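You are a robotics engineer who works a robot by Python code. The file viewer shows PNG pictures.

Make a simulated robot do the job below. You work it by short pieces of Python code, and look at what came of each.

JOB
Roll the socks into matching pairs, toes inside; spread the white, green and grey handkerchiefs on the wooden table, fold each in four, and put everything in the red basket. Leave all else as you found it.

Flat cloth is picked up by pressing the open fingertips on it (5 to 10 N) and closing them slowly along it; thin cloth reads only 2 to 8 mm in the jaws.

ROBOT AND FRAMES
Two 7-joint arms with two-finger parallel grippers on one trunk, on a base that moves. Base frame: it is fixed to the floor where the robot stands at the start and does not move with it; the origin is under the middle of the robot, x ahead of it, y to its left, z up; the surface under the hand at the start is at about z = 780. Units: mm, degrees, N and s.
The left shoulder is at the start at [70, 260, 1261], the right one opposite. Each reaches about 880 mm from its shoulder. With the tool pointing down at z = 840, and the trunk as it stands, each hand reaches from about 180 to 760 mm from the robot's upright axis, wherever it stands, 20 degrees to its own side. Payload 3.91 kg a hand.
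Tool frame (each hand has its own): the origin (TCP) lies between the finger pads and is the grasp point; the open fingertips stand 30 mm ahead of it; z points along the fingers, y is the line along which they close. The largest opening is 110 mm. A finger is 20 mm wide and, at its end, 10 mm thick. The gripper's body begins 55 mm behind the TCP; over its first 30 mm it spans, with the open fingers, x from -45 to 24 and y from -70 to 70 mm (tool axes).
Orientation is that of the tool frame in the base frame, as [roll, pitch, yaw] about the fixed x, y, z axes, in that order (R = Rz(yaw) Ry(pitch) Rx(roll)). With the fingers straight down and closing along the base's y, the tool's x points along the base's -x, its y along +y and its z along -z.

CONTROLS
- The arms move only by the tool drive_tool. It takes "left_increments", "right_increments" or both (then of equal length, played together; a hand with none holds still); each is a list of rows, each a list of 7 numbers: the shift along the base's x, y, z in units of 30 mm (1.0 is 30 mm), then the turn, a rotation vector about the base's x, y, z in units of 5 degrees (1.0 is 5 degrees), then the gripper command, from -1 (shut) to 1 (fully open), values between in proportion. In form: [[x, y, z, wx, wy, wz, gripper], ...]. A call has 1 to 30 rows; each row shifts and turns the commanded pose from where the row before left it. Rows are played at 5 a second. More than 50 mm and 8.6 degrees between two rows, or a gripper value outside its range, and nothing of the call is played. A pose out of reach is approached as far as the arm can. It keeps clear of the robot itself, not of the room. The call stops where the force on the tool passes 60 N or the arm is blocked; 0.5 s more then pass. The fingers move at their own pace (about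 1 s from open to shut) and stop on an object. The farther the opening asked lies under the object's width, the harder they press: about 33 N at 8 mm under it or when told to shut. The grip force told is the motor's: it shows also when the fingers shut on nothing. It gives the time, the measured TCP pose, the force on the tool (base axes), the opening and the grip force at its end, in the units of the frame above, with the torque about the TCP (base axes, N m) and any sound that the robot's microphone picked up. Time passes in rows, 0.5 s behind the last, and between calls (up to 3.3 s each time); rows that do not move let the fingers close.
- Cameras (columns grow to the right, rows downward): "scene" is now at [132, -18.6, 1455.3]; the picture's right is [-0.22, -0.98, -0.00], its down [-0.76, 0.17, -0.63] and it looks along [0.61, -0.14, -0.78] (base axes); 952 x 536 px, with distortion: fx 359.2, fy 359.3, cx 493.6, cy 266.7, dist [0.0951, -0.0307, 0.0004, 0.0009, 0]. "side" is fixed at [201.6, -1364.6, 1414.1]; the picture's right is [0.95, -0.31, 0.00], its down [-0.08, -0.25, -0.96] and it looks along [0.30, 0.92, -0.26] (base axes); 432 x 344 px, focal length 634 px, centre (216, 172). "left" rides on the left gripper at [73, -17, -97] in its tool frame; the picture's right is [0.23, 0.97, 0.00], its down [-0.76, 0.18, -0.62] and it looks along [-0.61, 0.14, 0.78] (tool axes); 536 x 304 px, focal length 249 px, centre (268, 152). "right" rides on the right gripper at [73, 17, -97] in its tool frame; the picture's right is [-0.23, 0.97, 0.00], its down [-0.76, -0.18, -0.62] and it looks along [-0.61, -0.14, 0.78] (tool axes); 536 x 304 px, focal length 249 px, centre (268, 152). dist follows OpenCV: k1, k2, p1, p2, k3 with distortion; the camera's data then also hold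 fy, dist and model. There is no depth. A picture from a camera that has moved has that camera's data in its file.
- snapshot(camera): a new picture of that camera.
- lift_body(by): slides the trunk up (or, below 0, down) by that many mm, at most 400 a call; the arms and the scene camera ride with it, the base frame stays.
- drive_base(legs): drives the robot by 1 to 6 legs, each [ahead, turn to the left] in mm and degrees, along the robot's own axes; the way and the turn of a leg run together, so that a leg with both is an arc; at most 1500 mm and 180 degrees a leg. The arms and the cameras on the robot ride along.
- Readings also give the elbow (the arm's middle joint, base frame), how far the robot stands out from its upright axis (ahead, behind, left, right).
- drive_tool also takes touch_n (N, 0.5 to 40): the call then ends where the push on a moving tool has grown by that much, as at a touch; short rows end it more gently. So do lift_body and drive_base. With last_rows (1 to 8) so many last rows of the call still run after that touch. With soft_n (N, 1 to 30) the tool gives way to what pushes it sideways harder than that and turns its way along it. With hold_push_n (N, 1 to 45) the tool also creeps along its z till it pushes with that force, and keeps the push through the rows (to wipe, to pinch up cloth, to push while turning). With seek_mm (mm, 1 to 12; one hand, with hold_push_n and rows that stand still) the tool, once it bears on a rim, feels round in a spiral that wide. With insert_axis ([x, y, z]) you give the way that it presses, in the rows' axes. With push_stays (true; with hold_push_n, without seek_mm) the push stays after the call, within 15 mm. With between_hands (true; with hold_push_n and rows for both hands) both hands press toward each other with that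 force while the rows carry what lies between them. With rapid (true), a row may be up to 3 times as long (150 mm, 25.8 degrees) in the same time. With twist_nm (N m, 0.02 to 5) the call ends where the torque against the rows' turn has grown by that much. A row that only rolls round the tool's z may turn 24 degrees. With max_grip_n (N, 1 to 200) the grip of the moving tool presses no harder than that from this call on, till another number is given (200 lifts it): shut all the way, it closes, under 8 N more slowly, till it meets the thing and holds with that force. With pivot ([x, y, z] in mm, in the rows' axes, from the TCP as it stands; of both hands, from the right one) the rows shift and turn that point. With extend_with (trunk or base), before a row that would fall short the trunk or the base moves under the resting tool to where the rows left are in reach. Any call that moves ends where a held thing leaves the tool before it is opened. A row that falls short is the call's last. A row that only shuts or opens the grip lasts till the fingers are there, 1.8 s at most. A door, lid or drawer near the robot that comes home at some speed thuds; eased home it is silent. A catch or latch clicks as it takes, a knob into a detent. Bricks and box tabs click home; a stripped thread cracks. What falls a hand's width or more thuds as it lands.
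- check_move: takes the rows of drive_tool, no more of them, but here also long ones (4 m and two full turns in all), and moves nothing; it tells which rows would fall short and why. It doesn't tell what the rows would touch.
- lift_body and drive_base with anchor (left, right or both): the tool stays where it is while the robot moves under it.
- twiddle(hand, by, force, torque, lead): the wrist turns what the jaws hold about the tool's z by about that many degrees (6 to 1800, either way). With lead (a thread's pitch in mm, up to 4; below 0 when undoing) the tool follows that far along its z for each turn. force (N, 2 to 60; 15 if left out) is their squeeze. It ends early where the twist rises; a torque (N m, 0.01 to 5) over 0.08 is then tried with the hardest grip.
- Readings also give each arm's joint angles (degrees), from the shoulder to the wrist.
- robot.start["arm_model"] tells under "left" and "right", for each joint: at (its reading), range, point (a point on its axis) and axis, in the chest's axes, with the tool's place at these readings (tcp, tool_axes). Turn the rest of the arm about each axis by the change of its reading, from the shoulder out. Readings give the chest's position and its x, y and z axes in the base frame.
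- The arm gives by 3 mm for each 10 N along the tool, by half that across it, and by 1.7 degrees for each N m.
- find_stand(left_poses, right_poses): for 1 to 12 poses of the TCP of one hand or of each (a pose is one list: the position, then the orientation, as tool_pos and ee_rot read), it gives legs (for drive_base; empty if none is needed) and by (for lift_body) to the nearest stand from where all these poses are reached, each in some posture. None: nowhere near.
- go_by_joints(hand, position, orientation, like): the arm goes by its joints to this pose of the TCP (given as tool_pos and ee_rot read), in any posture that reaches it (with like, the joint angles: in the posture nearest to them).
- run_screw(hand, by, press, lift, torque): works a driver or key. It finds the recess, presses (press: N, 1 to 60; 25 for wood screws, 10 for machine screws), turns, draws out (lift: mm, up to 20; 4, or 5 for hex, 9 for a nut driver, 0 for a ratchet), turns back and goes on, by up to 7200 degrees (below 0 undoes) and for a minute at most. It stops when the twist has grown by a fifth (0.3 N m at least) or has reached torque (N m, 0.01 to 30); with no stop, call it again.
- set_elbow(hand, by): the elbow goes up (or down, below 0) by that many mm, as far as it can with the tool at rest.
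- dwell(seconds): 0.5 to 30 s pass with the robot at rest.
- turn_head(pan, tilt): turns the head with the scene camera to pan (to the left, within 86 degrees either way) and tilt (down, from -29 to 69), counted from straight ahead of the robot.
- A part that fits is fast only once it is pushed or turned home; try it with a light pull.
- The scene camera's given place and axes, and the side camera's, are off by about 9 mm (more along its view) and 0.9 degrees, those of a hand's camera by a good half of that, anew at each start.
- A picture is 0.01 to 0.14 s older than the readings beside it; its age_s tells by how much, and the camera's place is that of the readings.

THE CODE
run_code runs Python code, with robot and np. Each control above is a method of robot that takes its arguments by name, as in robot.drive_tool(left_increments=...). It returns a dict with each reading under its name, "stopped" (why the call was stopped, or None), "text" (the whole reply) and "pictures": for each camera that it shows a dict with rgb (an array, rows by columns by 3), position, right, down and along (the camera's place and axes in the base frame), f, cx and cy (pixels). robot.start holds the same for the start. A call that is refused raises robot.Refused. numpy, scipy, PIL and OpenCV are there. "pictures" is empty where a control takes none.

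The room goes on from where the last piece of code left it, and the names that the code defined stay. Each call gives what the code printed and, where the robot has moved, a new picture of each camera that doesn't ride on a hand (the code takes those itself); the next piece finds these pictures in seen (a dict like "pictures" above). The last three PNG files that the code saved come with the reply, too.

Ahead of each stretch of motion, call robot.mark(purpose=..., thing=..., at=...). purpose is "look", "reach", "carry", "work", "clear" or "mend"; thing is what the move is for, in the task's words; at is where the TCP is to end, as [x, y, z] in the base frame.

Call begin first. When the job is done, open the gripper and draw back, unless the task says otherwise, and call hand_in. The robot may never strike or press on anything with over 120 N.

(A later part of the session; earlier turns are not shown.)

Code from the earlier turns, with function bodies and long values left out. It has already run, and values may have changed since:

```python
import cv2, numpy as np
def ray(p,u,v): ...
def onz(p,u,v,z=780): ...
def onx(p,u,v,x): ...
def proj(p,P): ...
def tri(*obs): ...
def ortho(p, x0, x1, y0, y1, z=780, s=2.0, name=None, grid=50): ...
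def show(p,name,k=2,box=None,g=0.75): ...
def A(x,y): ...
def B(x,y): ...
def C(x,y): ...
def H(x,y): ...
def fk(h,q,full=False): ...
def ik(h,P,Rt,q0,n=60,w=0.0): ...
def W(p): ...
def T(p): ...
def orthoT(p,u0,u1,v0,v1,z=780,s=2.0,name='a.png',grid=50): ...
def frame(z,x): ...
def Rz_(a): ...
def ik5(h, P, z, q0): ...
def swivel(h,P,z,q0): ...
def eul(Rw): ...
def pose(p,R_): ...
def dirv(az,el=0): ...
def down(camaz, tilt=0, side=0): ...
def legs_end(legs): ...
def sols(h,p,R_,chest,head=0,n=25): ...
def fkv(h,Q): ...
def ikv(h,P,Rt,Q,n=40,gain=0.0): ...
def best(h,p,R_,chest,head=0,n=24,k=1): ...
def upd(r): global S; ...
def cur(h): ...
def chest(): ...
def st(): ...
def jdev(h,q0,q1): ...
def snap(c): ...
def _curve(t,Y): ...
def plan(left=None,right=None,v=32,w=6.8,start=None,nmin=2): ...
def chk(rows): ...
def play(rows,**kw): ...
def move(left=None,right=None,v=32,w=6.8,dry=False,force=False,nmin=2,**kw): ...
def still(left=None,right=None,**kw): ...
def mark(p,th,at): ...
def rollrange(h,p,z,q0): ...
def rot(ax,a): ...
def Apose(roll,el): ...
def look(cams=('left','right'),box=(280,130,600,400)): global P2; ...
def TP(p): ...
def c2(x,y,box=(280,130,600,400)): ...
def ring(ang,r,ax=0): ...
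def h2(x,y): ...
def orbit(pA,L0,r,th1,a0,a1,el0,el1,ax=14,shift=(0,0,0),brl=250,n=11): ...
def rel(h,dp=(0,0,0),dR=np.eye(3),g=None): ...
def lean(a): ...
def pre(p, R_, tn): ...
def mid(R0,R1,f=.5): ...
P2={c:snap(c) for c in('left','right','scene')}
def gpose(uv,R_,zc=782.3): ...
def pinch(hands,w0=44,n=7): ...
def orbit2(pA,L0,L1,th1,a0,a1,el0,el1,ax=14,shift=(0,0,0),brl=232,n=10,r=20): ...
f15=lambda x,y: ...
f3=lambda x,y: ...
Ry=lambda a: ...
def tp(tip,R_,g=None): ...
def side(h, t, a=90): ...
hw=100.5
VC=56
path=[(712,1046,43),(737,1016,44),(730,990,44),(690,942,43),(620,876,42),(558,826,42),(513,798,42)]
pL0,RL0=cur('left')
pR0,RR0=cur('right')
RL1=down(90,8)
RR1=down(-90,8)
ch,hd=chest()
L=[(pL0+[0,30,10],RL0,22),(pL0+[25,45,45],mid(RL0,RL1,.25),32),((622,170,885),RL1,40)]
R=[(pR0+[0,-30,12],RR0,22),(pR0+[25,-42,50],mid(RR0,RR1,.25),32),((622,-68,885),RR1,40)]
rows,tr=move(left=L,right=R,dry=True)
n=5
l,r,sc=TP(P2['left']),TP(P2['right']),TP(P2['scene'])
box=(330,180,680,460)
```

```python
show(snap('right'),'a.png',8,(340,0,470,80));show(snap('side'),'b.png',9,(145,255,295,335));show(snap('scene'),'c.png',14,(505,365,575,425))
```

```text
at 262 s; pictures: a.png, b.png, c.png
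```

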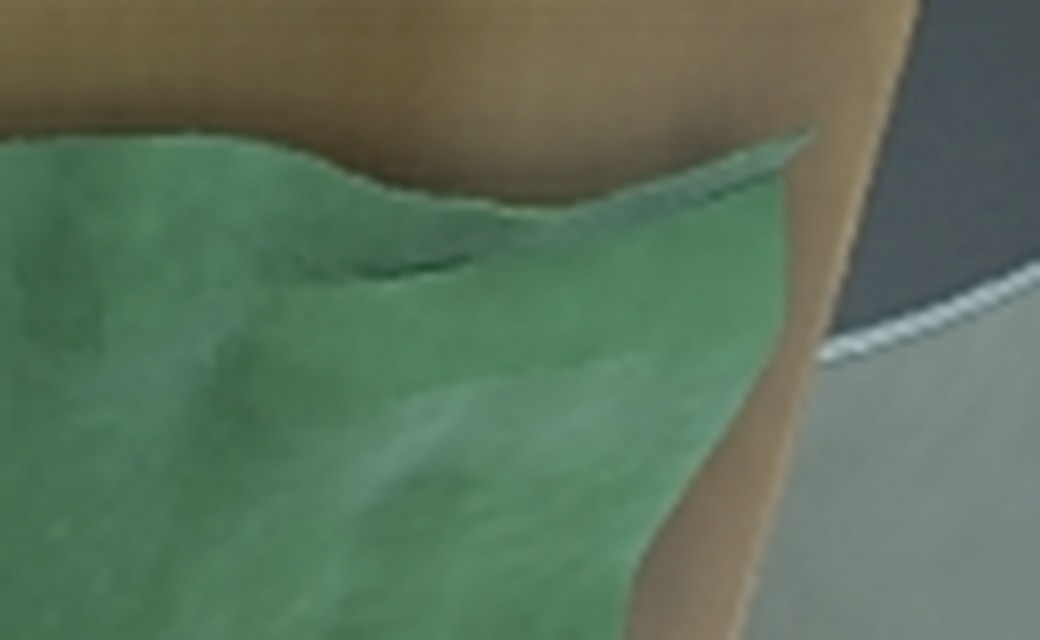

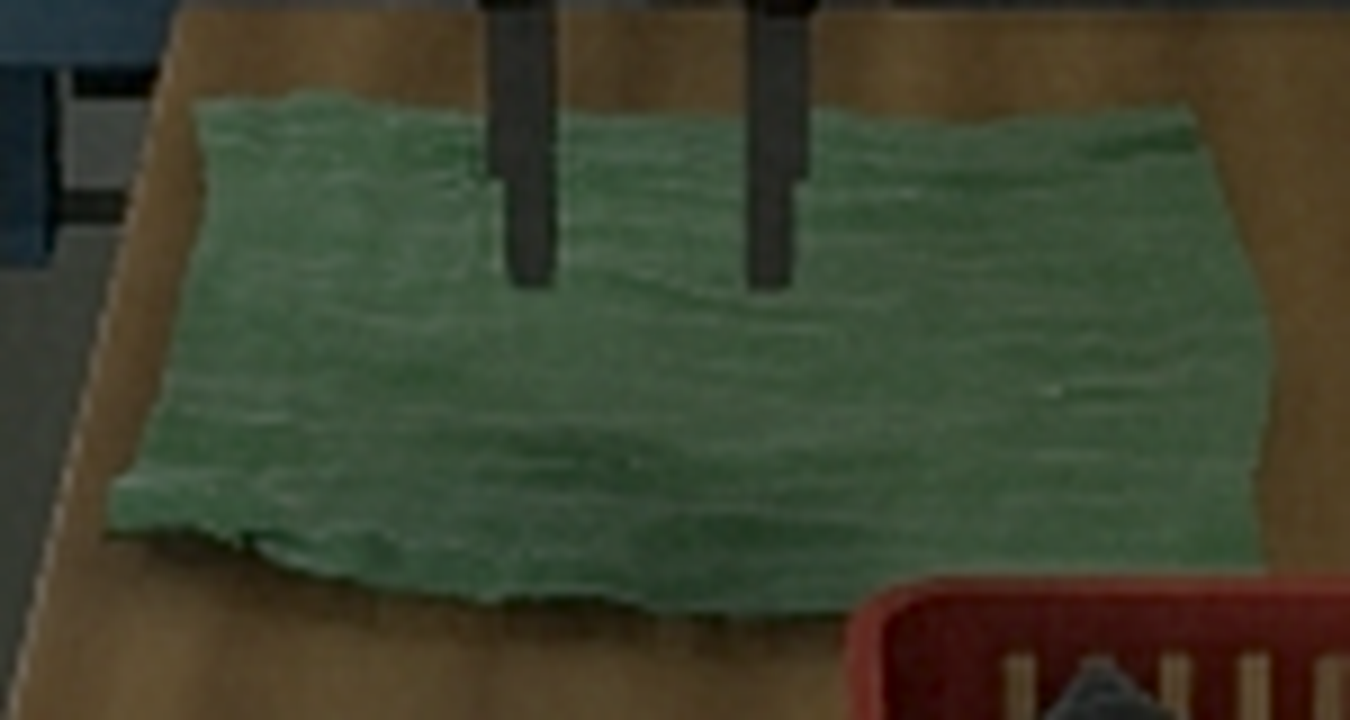

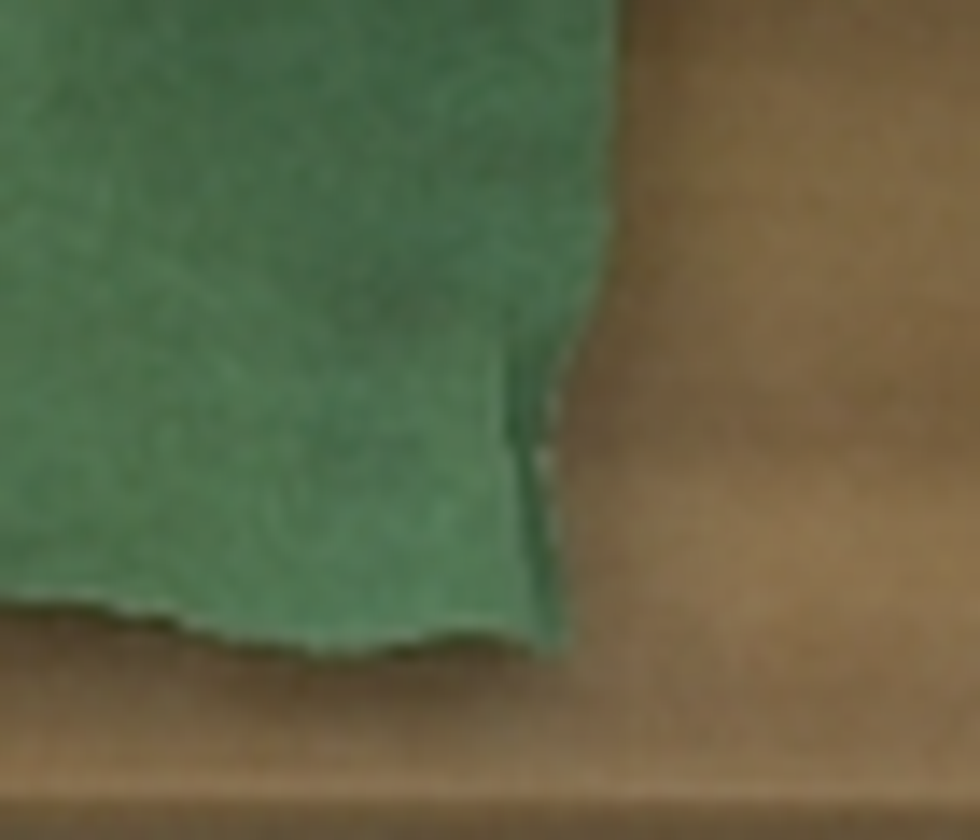

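```python
CO={'left':np.array([2,-1,0.]),'right':np.array([-3.5,-5,0.])}
def HC(h,P=None):
    q=TP((P or P2)[h]);q['position']=q['position']+cur(h)[1]@CO[h];return q
def SC():
    q=TP(P2['scene']);q['position']=q['position']+np.array([8,-4,0]);return q
def orthoC(q,u0,u1,v0,v1,z,s,name,grid=50):return ortho(q,u0,u1,v0,v1,z,s,name,grid)
ch,hd=chest()
def pair(c,al,hw,out=0,lean_=0,z=783):
    # two hands on a line through c; al: turn of the line from the v axis; lean_>0: wrists toward the robot
    e=Rz_(al)@np.array([0,1.,0]);Q=Rz_(al)@Ry(-lean_)
    A=Q@down(90,out);B=Q@down(-90,out);c=np.array([c[0],c[1],z],float)
    return tp(c+hw*e,A,0),tp(c-hw*e,B,0)
for al in (35,45,55,-35,-45,-55):
    n=dirv(al);C=np.array([665,35,0.])
    for ln in (0,25):
        a,b=pair(C-60*n,al,114,3,ln)
        print('fold1',al,ln,best('left',a[0],a[1],ch,hd),best('right',b[0],b[1],ch,hd))
    a,b=pair(C,al-90*np.sign(al),48,12)
    print('   fold2',best('left',a[0],a[1],ch,hd),best('right',b[0],b[1],ch,hd))
for hdg in (-14,-20,-26,-32):
    for c,ln,z in (((885,-290),35,925),((775,-290),10,797)):
        a,b=pair(c,0,48,12,ln,z)
        print('basket',hdg,c,best('left',a[0],a[1],ch,hdg),best('right',b[0],b[1],ch,hdg))
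```

```text
fold1 35 0 (23, [81, 7, -119, 107, -61, -19, 132]) (25, [82, 12, -117, 80, -59, 0, 34])
fold1 35 25 (5, [82, -15, -132, 108, -78, -30, 164]) (38, [68, 31, -100, 100, -45, -31, 19])
   fold2 (19, [79, -3, -116, 52, -62, 19, 4]) (23, [77, 6, -112, 94, -60, -24, 140])
fold1 45 0 (23, [82, 3, -120, 106, -61, -19, 145]) (24, [82, 9, -118, 73, -59, 4, 21])
fold1 45 25 (0, [81, -19, -129, 102, -81, -24, 172]) (40, [69, 30, -99, 93, -44, -22, 6])
   fold2 (23, [80, 1, -115, 59, -60, 15, 17]) (26, [78, 8, -112, 94, -57, -21, 128])
fold1 55 0 (16, [78, 1, -114, 103, -67, -20, 156]) (23, [82, 6, -118, 64, -60, 8, 7])
fold1 55 25 (-4, [78, -21, -126, 94, -85, -19, 176]) (40, [70, 27, -100, 85, -44, -12, -5])
   fold2 (27, [80, 4, -115, 66, -57, 12, 29]) (28, [78, 10, -112, 93, -56, -18, 115])
fold1 -35 0 (25, [83, 14, -117, 81, -59, 0, 33]) (22, [81, 5, -119, 105, -61, -18, 133])
fold1 -35 25 (39, [67, 33, -99, 100, -45, -30, 17]) (5, [82, -17, -131, 105, -79, -29, 163])
   fold2 (24, [78, 8, -112, 96, -59, -24, 139]) (17, [79, -5, -116, 49, -63, 19, 4])
fold1 -45 0 (24, [82, 11, -118, 73, -59, 4, 19]) (21, [80, 2, -118, 104, -63, -19, 146])
fold1 -45 25 (40, [69, 32, -99, 93, -44, -21, 5]) (1, [80, -20, -128, 99, -81, -23, 171])
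   fold2 (27, [78, 10, -112, 96, -57, -22, 126]) (22, [79, -1, -113, 56, -61, 14, 16])
fold1 -55 0 (24, [82, 7, -118, 65, -60, 7, 6]) (15, [78, -1, -115, 101, -67, -19, 157])
fold1 -55 25 (40, [70, 29, -100, 85, -44, -11, -7]) (-3, [79, -23, -126, 91, -84, -17, 176])
   fold2 (28, [78, 12, -112, 94, -55, -19, 113]) (25, [79, 3, -114, 64, -58, 11, 29])
basket -14 (885, -290) (3, [67, -19, -45, 25, -21, -56, -14]) (41, [83, 19, -98, 47, -41, 5, 14])
basket -14 (775, -290) (-99, [60, -28, -13, 10, 0, -59, -47]) (32, [79, 12, -115, 38, -50, 22, 21])
basket -20 (885, -290) (15, [68, -7, -54, 39, -41, -57, 13]) (27, [85, 4, -112, 32, -35, 18, 18])
basket -20 (775, -290) (9, [59, -14, -34, 25, -44, -58, 4]) (18, [56, -4, 6, 28, -32, -76, -79])
basket -26 (885, -290) (25, [75, 3, -75, 48, -57, -44, 46]) (-99, [68, -16, 21, 19, 0, -58, -119])
basket -26 (775, -290) (19, [73, -4, -95, 37, -59, -11, 63]) (-99, [64, -13, -170, -10, -1, 67, 69])
basket -32 (885, -290) (29, [52, 7, -31, 66, -40, -77, 3]) (-99, [76, -20, -157, -2, -1, 49, 60])
basket -32 (775, -290) (29, [78, 7, -107, 55, -55, -8, 80]) (-99, [68, -19, 10, 1, 0, -64, -110])
at 262 s; pictures: none, as the robot has not moved
```

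```python
RL1=down(90,3);RR1=down(-90,3)
gl=gpose((630,159),RL1);gr=gpose((629,-71),RR1)
mark('reach','green handkerchief',gl)
move(left=[(gl+[0,0,14],RL1,40),(gl+[0,0,0.5],RL1,40)],right=[(gr+[0,0,14],RR1,40),(gr+[0,0,0.5],RR1,40)],v=22);st()
mark('work','green handkerchief',gl)
pinch(['left','right'],w0=40);st();look(box=(330,180,680,460))
```

```text
> left joints allow a turn about the tool's z of: [260.0, -100.0]
  > right joints allow a turn about the tool's z of: [100.0, -260.0]
t 263.3 stopped None chest [ 152.   26. 1259.] 0.2
  left [630.3 160.2 813.2] z [-0.01 -0.05 -1.  ] x [-0.    1.   -0.05] F [-0.2  0.6  0.5] open 38.8 grip 0.0 q [75, 20, -104, 93, -69, -14, 72] elb [ 573.  385. 1156.]
  right [628.5 -72.3 812.7] z [ 0.    0.05 -1.  ] x [-0.   -1.   -0.05] F [-0.6 -0.1 -0.1] open 41.2 grip 0.0 q [75, 15, -104, 91, -69, -14, 75] elb [ 582. -302. 1154.]
  > left joints allow a turn about the tool's z of: [260.0, -100.0]
  > right joints allow a turn about the tool's z of: [100.0, -260.0]
t 271.0 stopped None chest [ 151.   26. 1259.] 0.2
  left [630.1 159.7 811.8] z [ 0.   -0.05 -1.  ] x [ 0.    1.   -0.05] F [-0.6  0.7  6.9] open 2.2 grip 6.2 q [75, 19, -104, 93, -69, -14, 72] elb [ 573.  385. 1154.]
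  right [628.2 -72.  811.5] z [-0.    0.05 -1.  ] x [-0.01 -1.   -0.05] F [-1.3 -0.3  6.5] open 2.2 grip 5.8 q [75, 15, -104, 91, -69, -14, 75] elb [ 582. -302. 1153.]
at 271 s; pictures: scene, side, a.png, b.png, c.png
```

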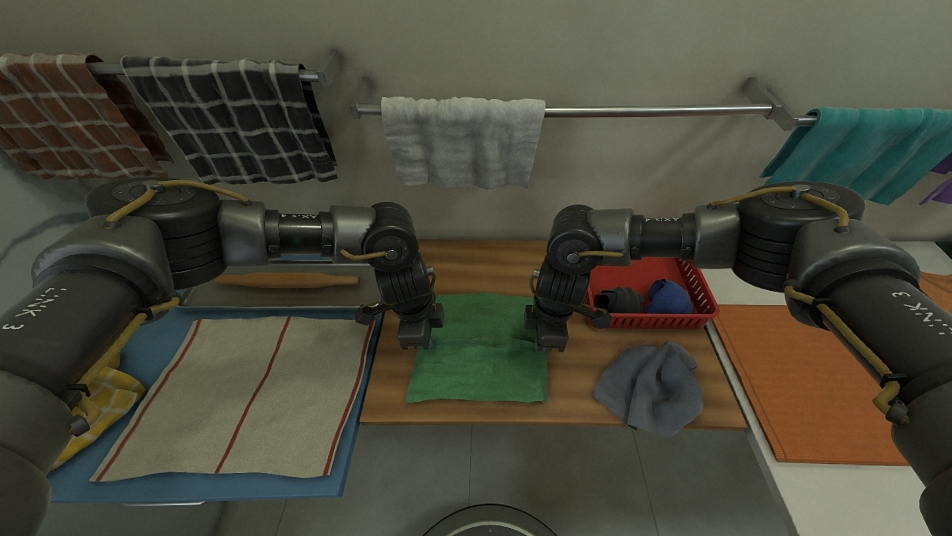

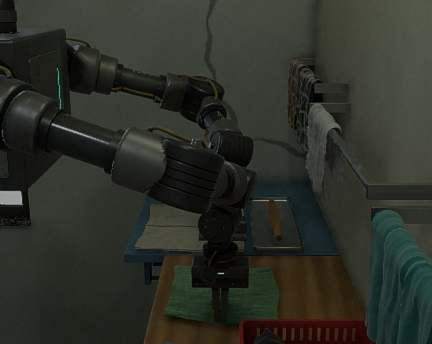

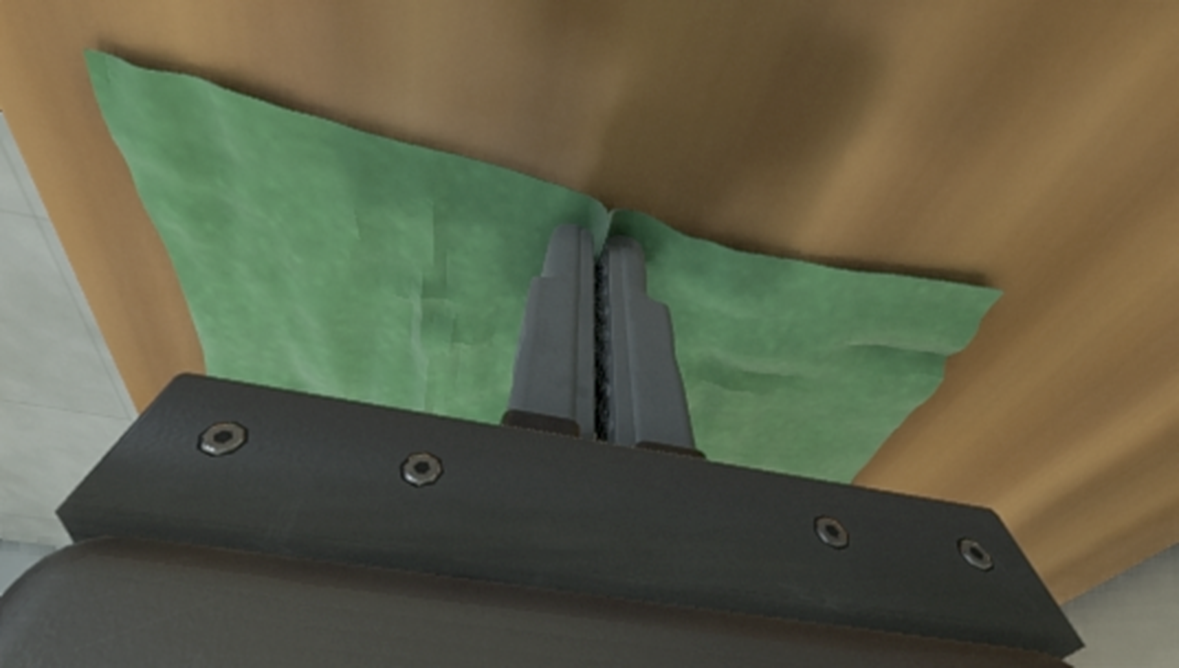

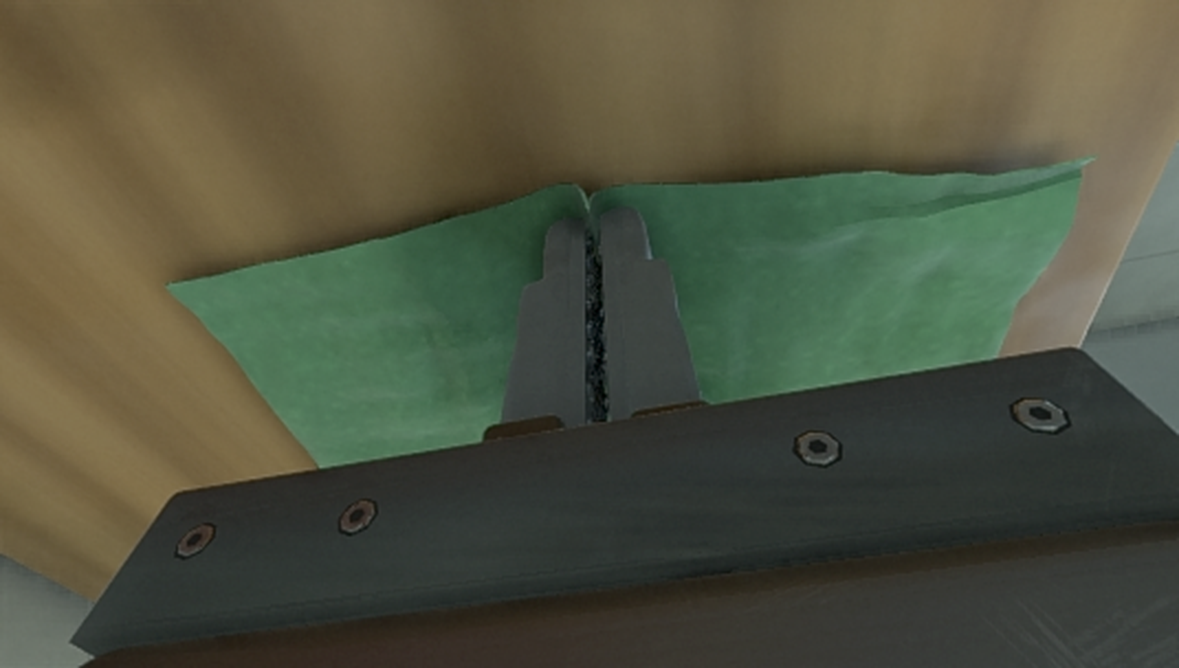

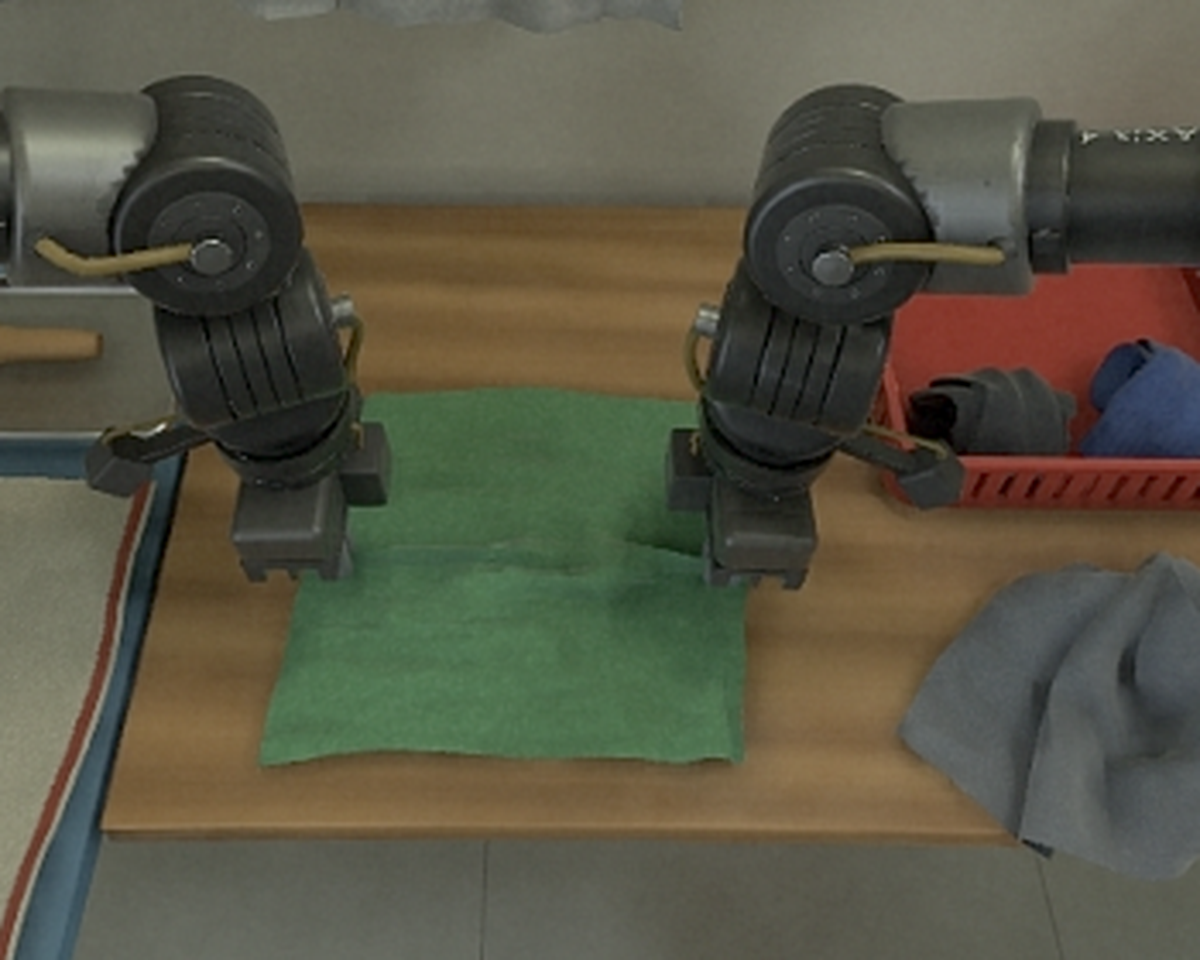

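```python
AL=38;n=dirv(AL);C=np.array([632,35,0.]);hw1=115
def pp(c,al,z,ln=0,hw=None,out=3):return pair(c,al,hw or hw1,out,ln,z)
for nm,a in(('down',pp(C+66*n,AL,905,10)),('end',pp(C-54*n,AL,792,8))):print(nm,[best(h,x[0],x[1],ch,hd) for h,x in zip(('left','right'),a)])
wp=[pp((629.5,44),0,815),pp((635,48),6,880,2),pp((660,62),24,918,6),pp(C+70*n,AL,920,10)]
mark('work','green handkerchief',wp[-1][0][0])
still(left=[0],right=[0]);st()
move(left=[a for a,b in wp],right=[b for a,b in wp],v=22);st();look(box=(330,180,680,460))
```

```text
down [(21, [103, 12, -124, 118, -62, -11, 140]), (27, [95, 6, -115, 76, -57, 8, 35])]
end [(16, [83, -2, -124, 114, -67, -26, 153]), (28, [81, 19, -114, 94, -55, -12, 35])]
  > left joints allow a turn about the tool's z of: [260.0, -100.0]
  > right joints allow a turn about the tool's z of: [100.0, -260.0]
t 271.3 stopped None chest [ 151.   26. 1259.] 0.2
  left [630.1 159.7 811.8] z [ 0.   -0.05 -1.  ] x [ 0.    1.   -0.05] F [-0.7  0.8  6.8] open 2.2 grip 5.4 q [75, 19, -104, 93, -69, -14, 72] elb [ 573.  385. 1154.]
  right [628.2 -72.  811.5] z [-0.    0.05 -1.  ] x [-0.01 -1.   -0.05] F [-1.3 -0.3  6.4] open 2.2 grip 6.6 q [75, 15, -104, 91, -69, -14, 75] elb [ 582. -302. 1153.]
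  > left joints allow a turn about the tool's z of: [310.0, -30.0]
  > right joints allow a turn about the tool's z of: [150.0, -220.0]
t 274.0 stopped None chest [ 153.   26. 1263.] 0.2
  left [611.5 167.2 946.2] z [ 0.17  0.06 -0.98] x [-0.6   0.79 -0.06] F [-0.5  0.4  0. ] open 2.2 grip 5.5 q [99, 16, -115, 118, -71, -12, 138] elb [ 591.  363. 1306.]
  right [755.4 -17.  945. ] z [ 0.11  0.15 -0.98] x [ 0.63 -0.78 -0.05] F [-0.1 -0.5 -0.3] open 2.2 grip 6.4 q [94, 6, -111, 75, -61, 6, 32] elb [ 602. -244. 1277.]
at 274 s; pictures: scene, side, a.png, b.png, c.png
```

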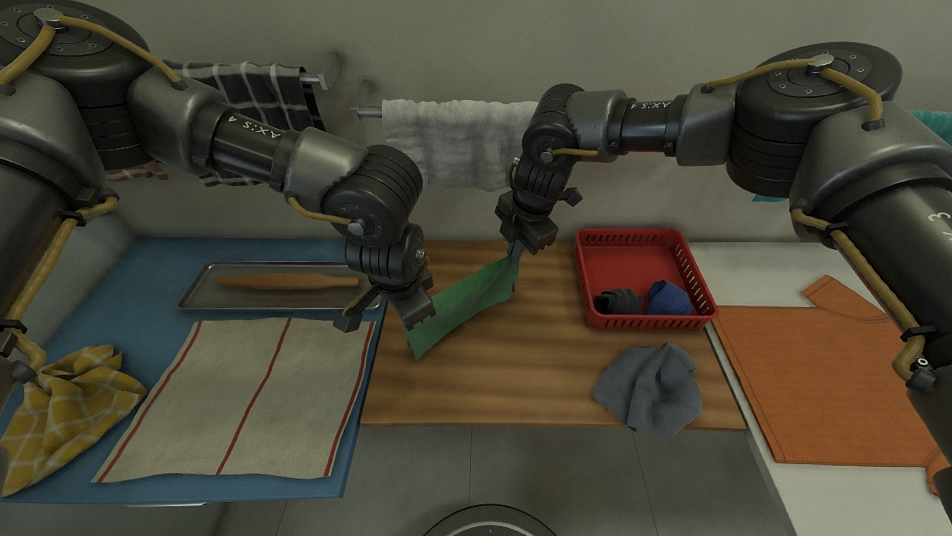

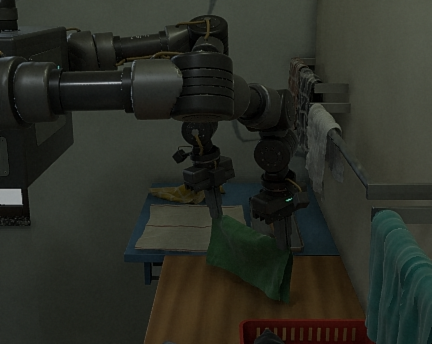

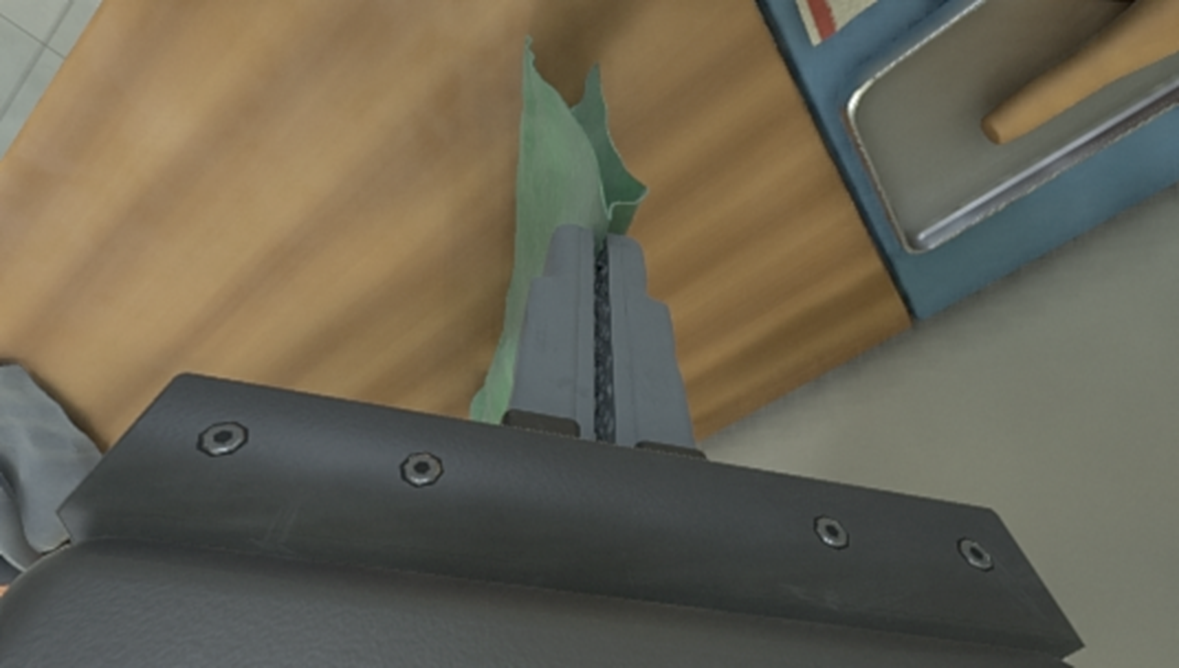

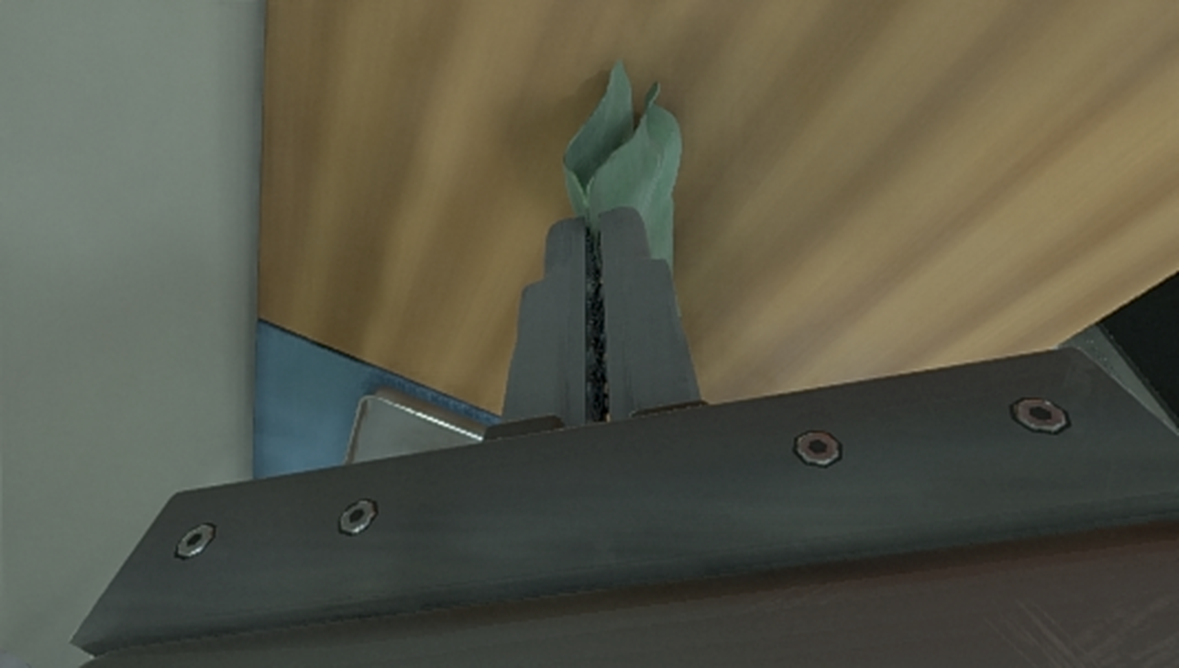

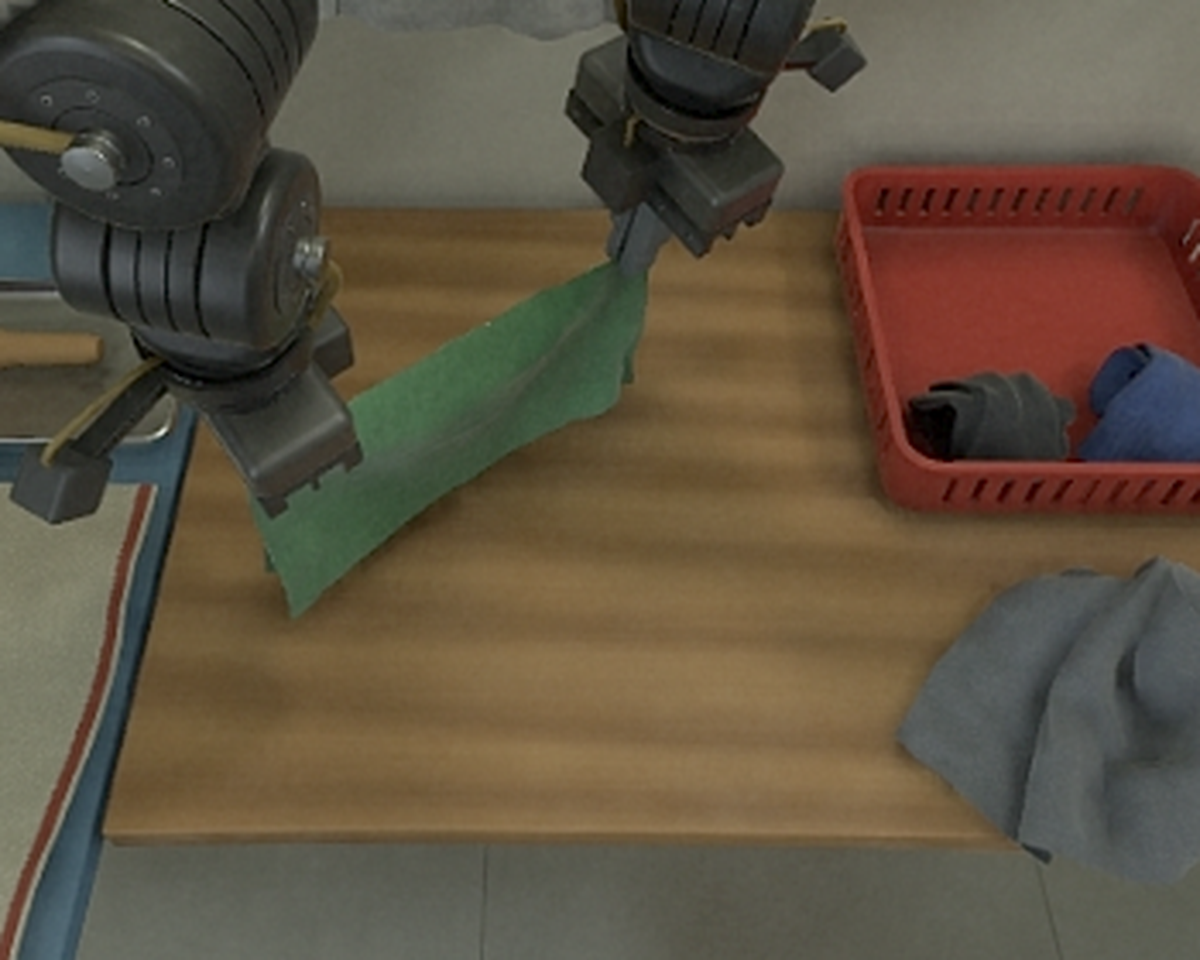

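```python
wp=[pp(C+58*n,AL,898,10),pp(C+25*n,AL,870,10),pp(C-22*n,AL,826,9),pp(C-54*n,AL,793,8)]
mark('work','green handkerchief',wp[-1][0][0])
move(left=[a for a,b in wp],right=[b for a,b in wp],v=16);st();look(box=(330,180,680,460))
```

```text
> left joints allow a turn about the tool's z of: [330.0, -20.0]
  > right joints allow a turn about the tool's z of: [150.0, -220.0]
t 276.8 stopped None chest [ 153.   26. 1259.] 0.2
  left [514.   91.  821.9] z [ 0.14  0.05 -0.99] x [-0.61  0.79 -0.05] F [-0.3  0.3  0.1] open 2.2 grip 5.4 q [82, -1, -121, 114, -71, -26, 154] elb [ 593.  254. 1188.]
  right [656.9 -93.  822.9] z [ 0.08  0.13 -0.99] x [ 0.62 -0.78 -0.05] F [-0.4 -0.  -0.6] open 2.2 grip 6.5 q [82, 18, -116, 94, -54, -12, 36] elb [ 586. -327. 1198.]
at 277 s; pictures: scene, side, a.png, b.png, c.png
```

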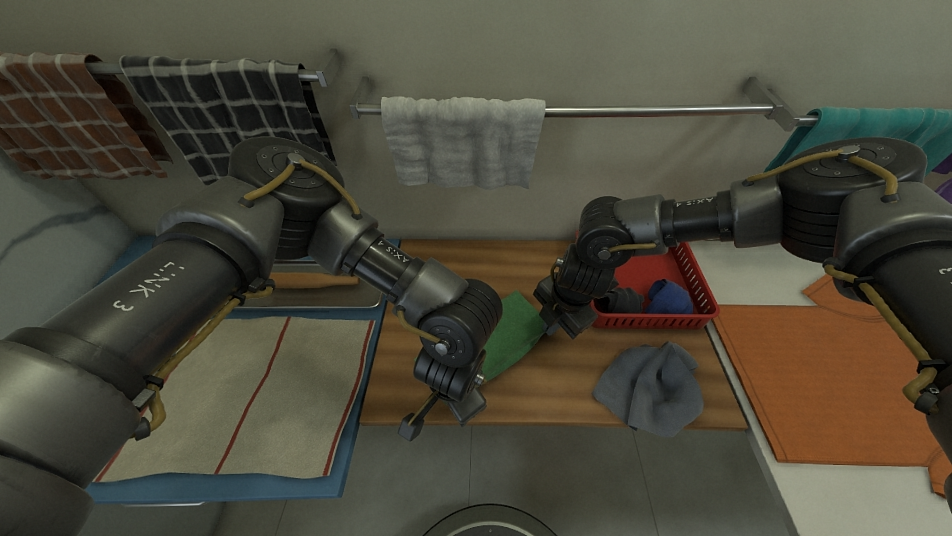

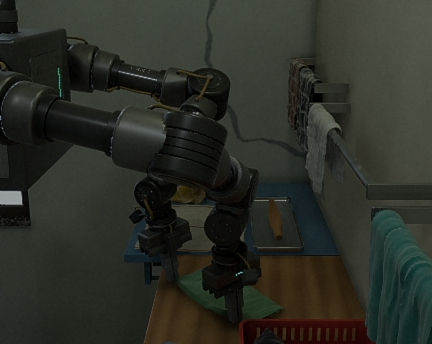

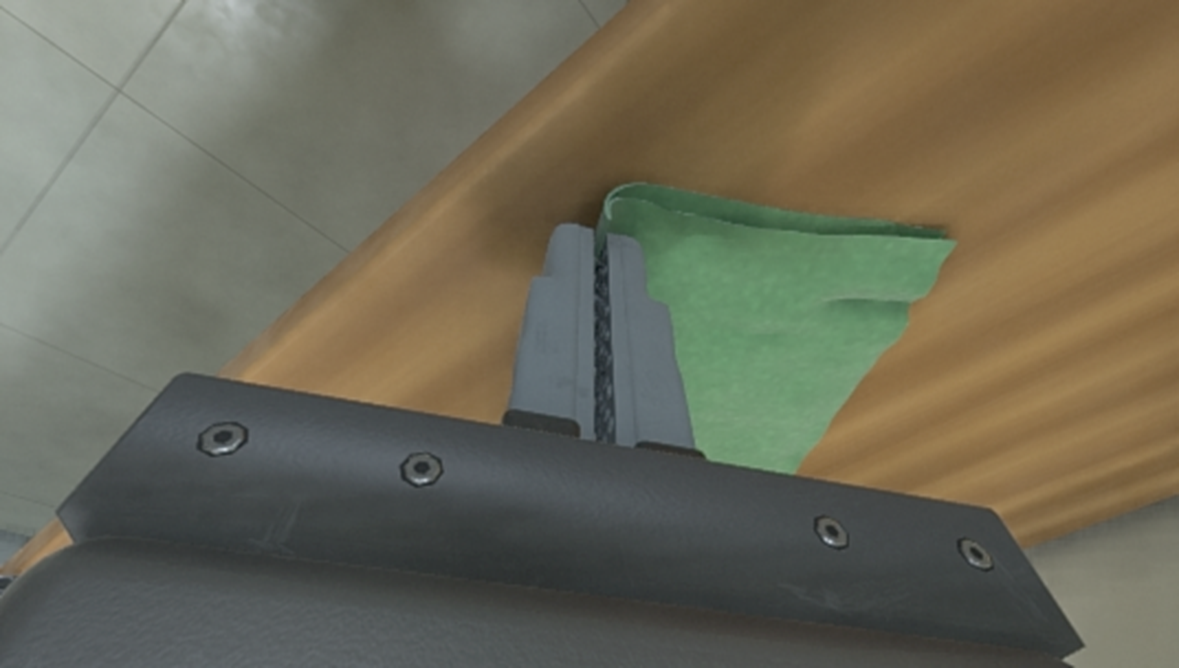

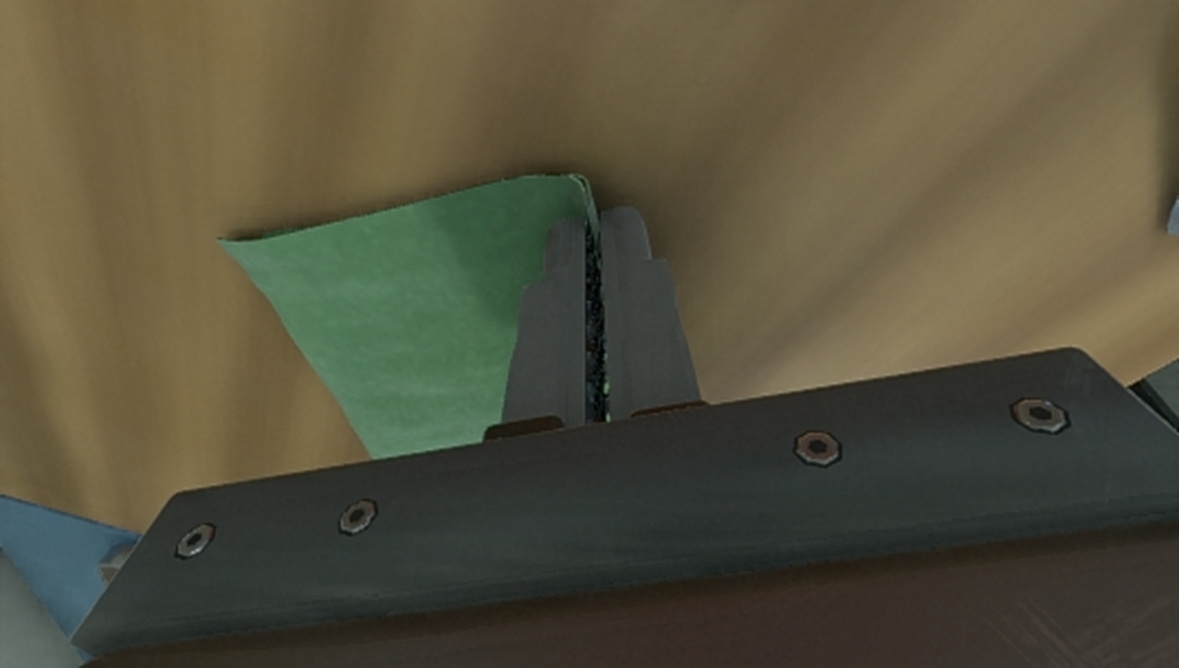

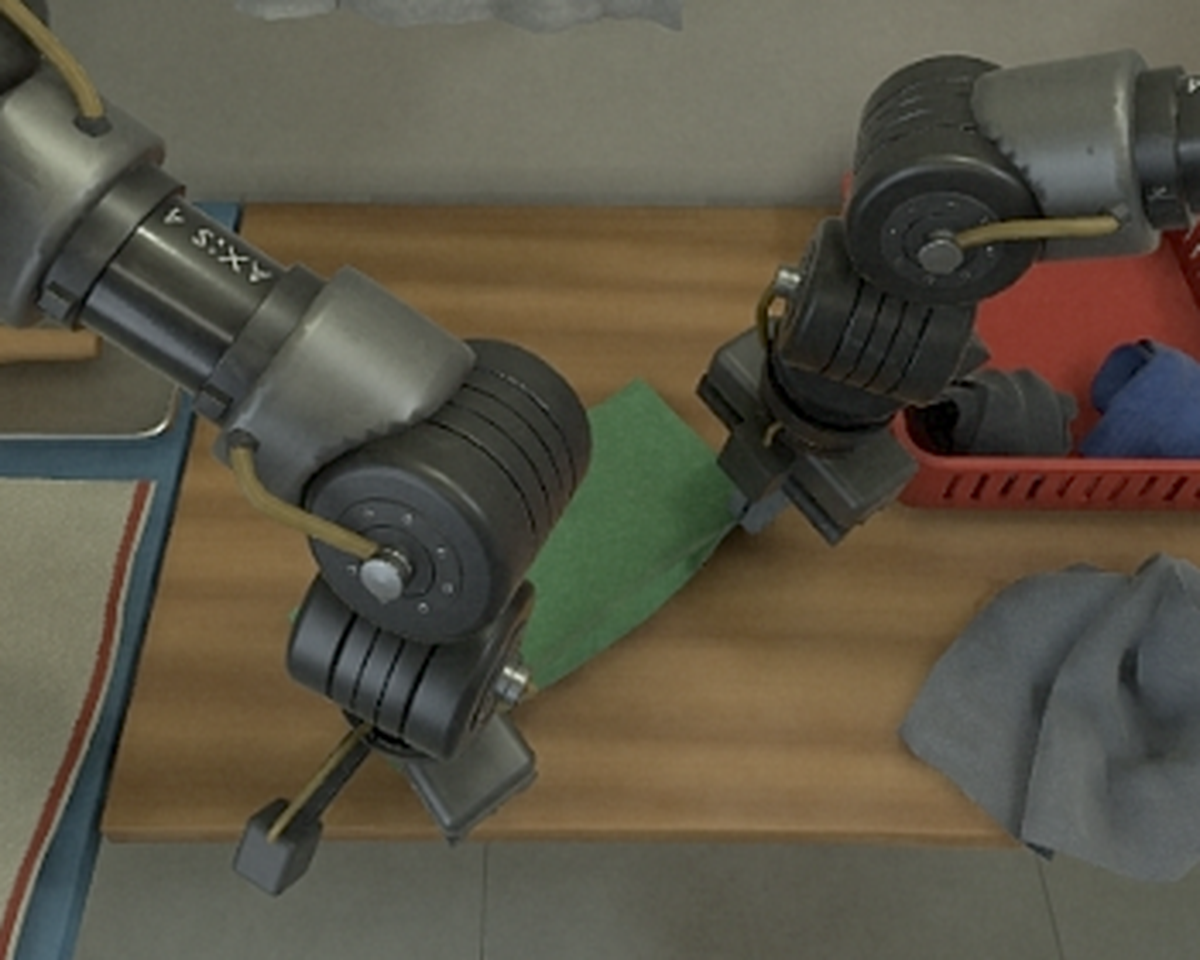

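```python
def wg(pr_,g):return (pr_[0][0],pr_[0][1],g),(pr_[1][0],pr_[1][1],g)
def mv2(wp,**kw):return move(left=[a for a,b in wp],right=[b for a,b in wp],**kw)
wp=[wg(pp(C-58*n,AL,793,8),12),wg(pp(C-66*n,AL,795,8),28),wg(pp(C-80*n,AL,812,6),34)]
mark('clear','green handkerchief',wp[-1][0][0])
mv2(wp,v=8)
wp=[wg(pp(C-70*n,AL-8,845,3,110,4),38),wg(pp(C-30*n,AL-48,865,0,85,9),40),wg(pp(C,AL-90,858,0,56,12),40)]
mark('reach','green handkerchief',wp[-1][0][0])
mv2(wp,v=28);st();look(box=(330,180,680,460))
```

```text
> left joints allow a turn about the tool's z of: [330.0, -10.0]
  > right joints allow a turn about the tool's z of: [140.0, -220.0]
  > left joints allow a turn about the tool's z of: [210.0, -160.0]
  > right joints allow a turn about the tool's z of: [20.0, -330.0]
t 281.6 stopped None chest [ 153.   26. 1259.] 0.2
  left [681.6  73.3 888. ] z [-0.17 -0.13 -0.98] x [ 0.77  0.6  -0.21] F [-0.3  0.2  0.5] open 38.4 grip 0.1 q [94, 3, -123, 78, -53, 21, 26] elb [ 601.  281. 1265.]
  right [583.2  -2.8 888.1] z [ 0.16  0.14 -0.98] x [-0.77 -0.6  -0.21] F [-0.4 -0.1 -0.4] open 40.9 grip 0.1 q [83, 8, -105, 111, -71, -23, 152] elb [ 598. -259. 1205.]
at 282 s; pictures: scene, side, a.png, b.png, c.png
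```

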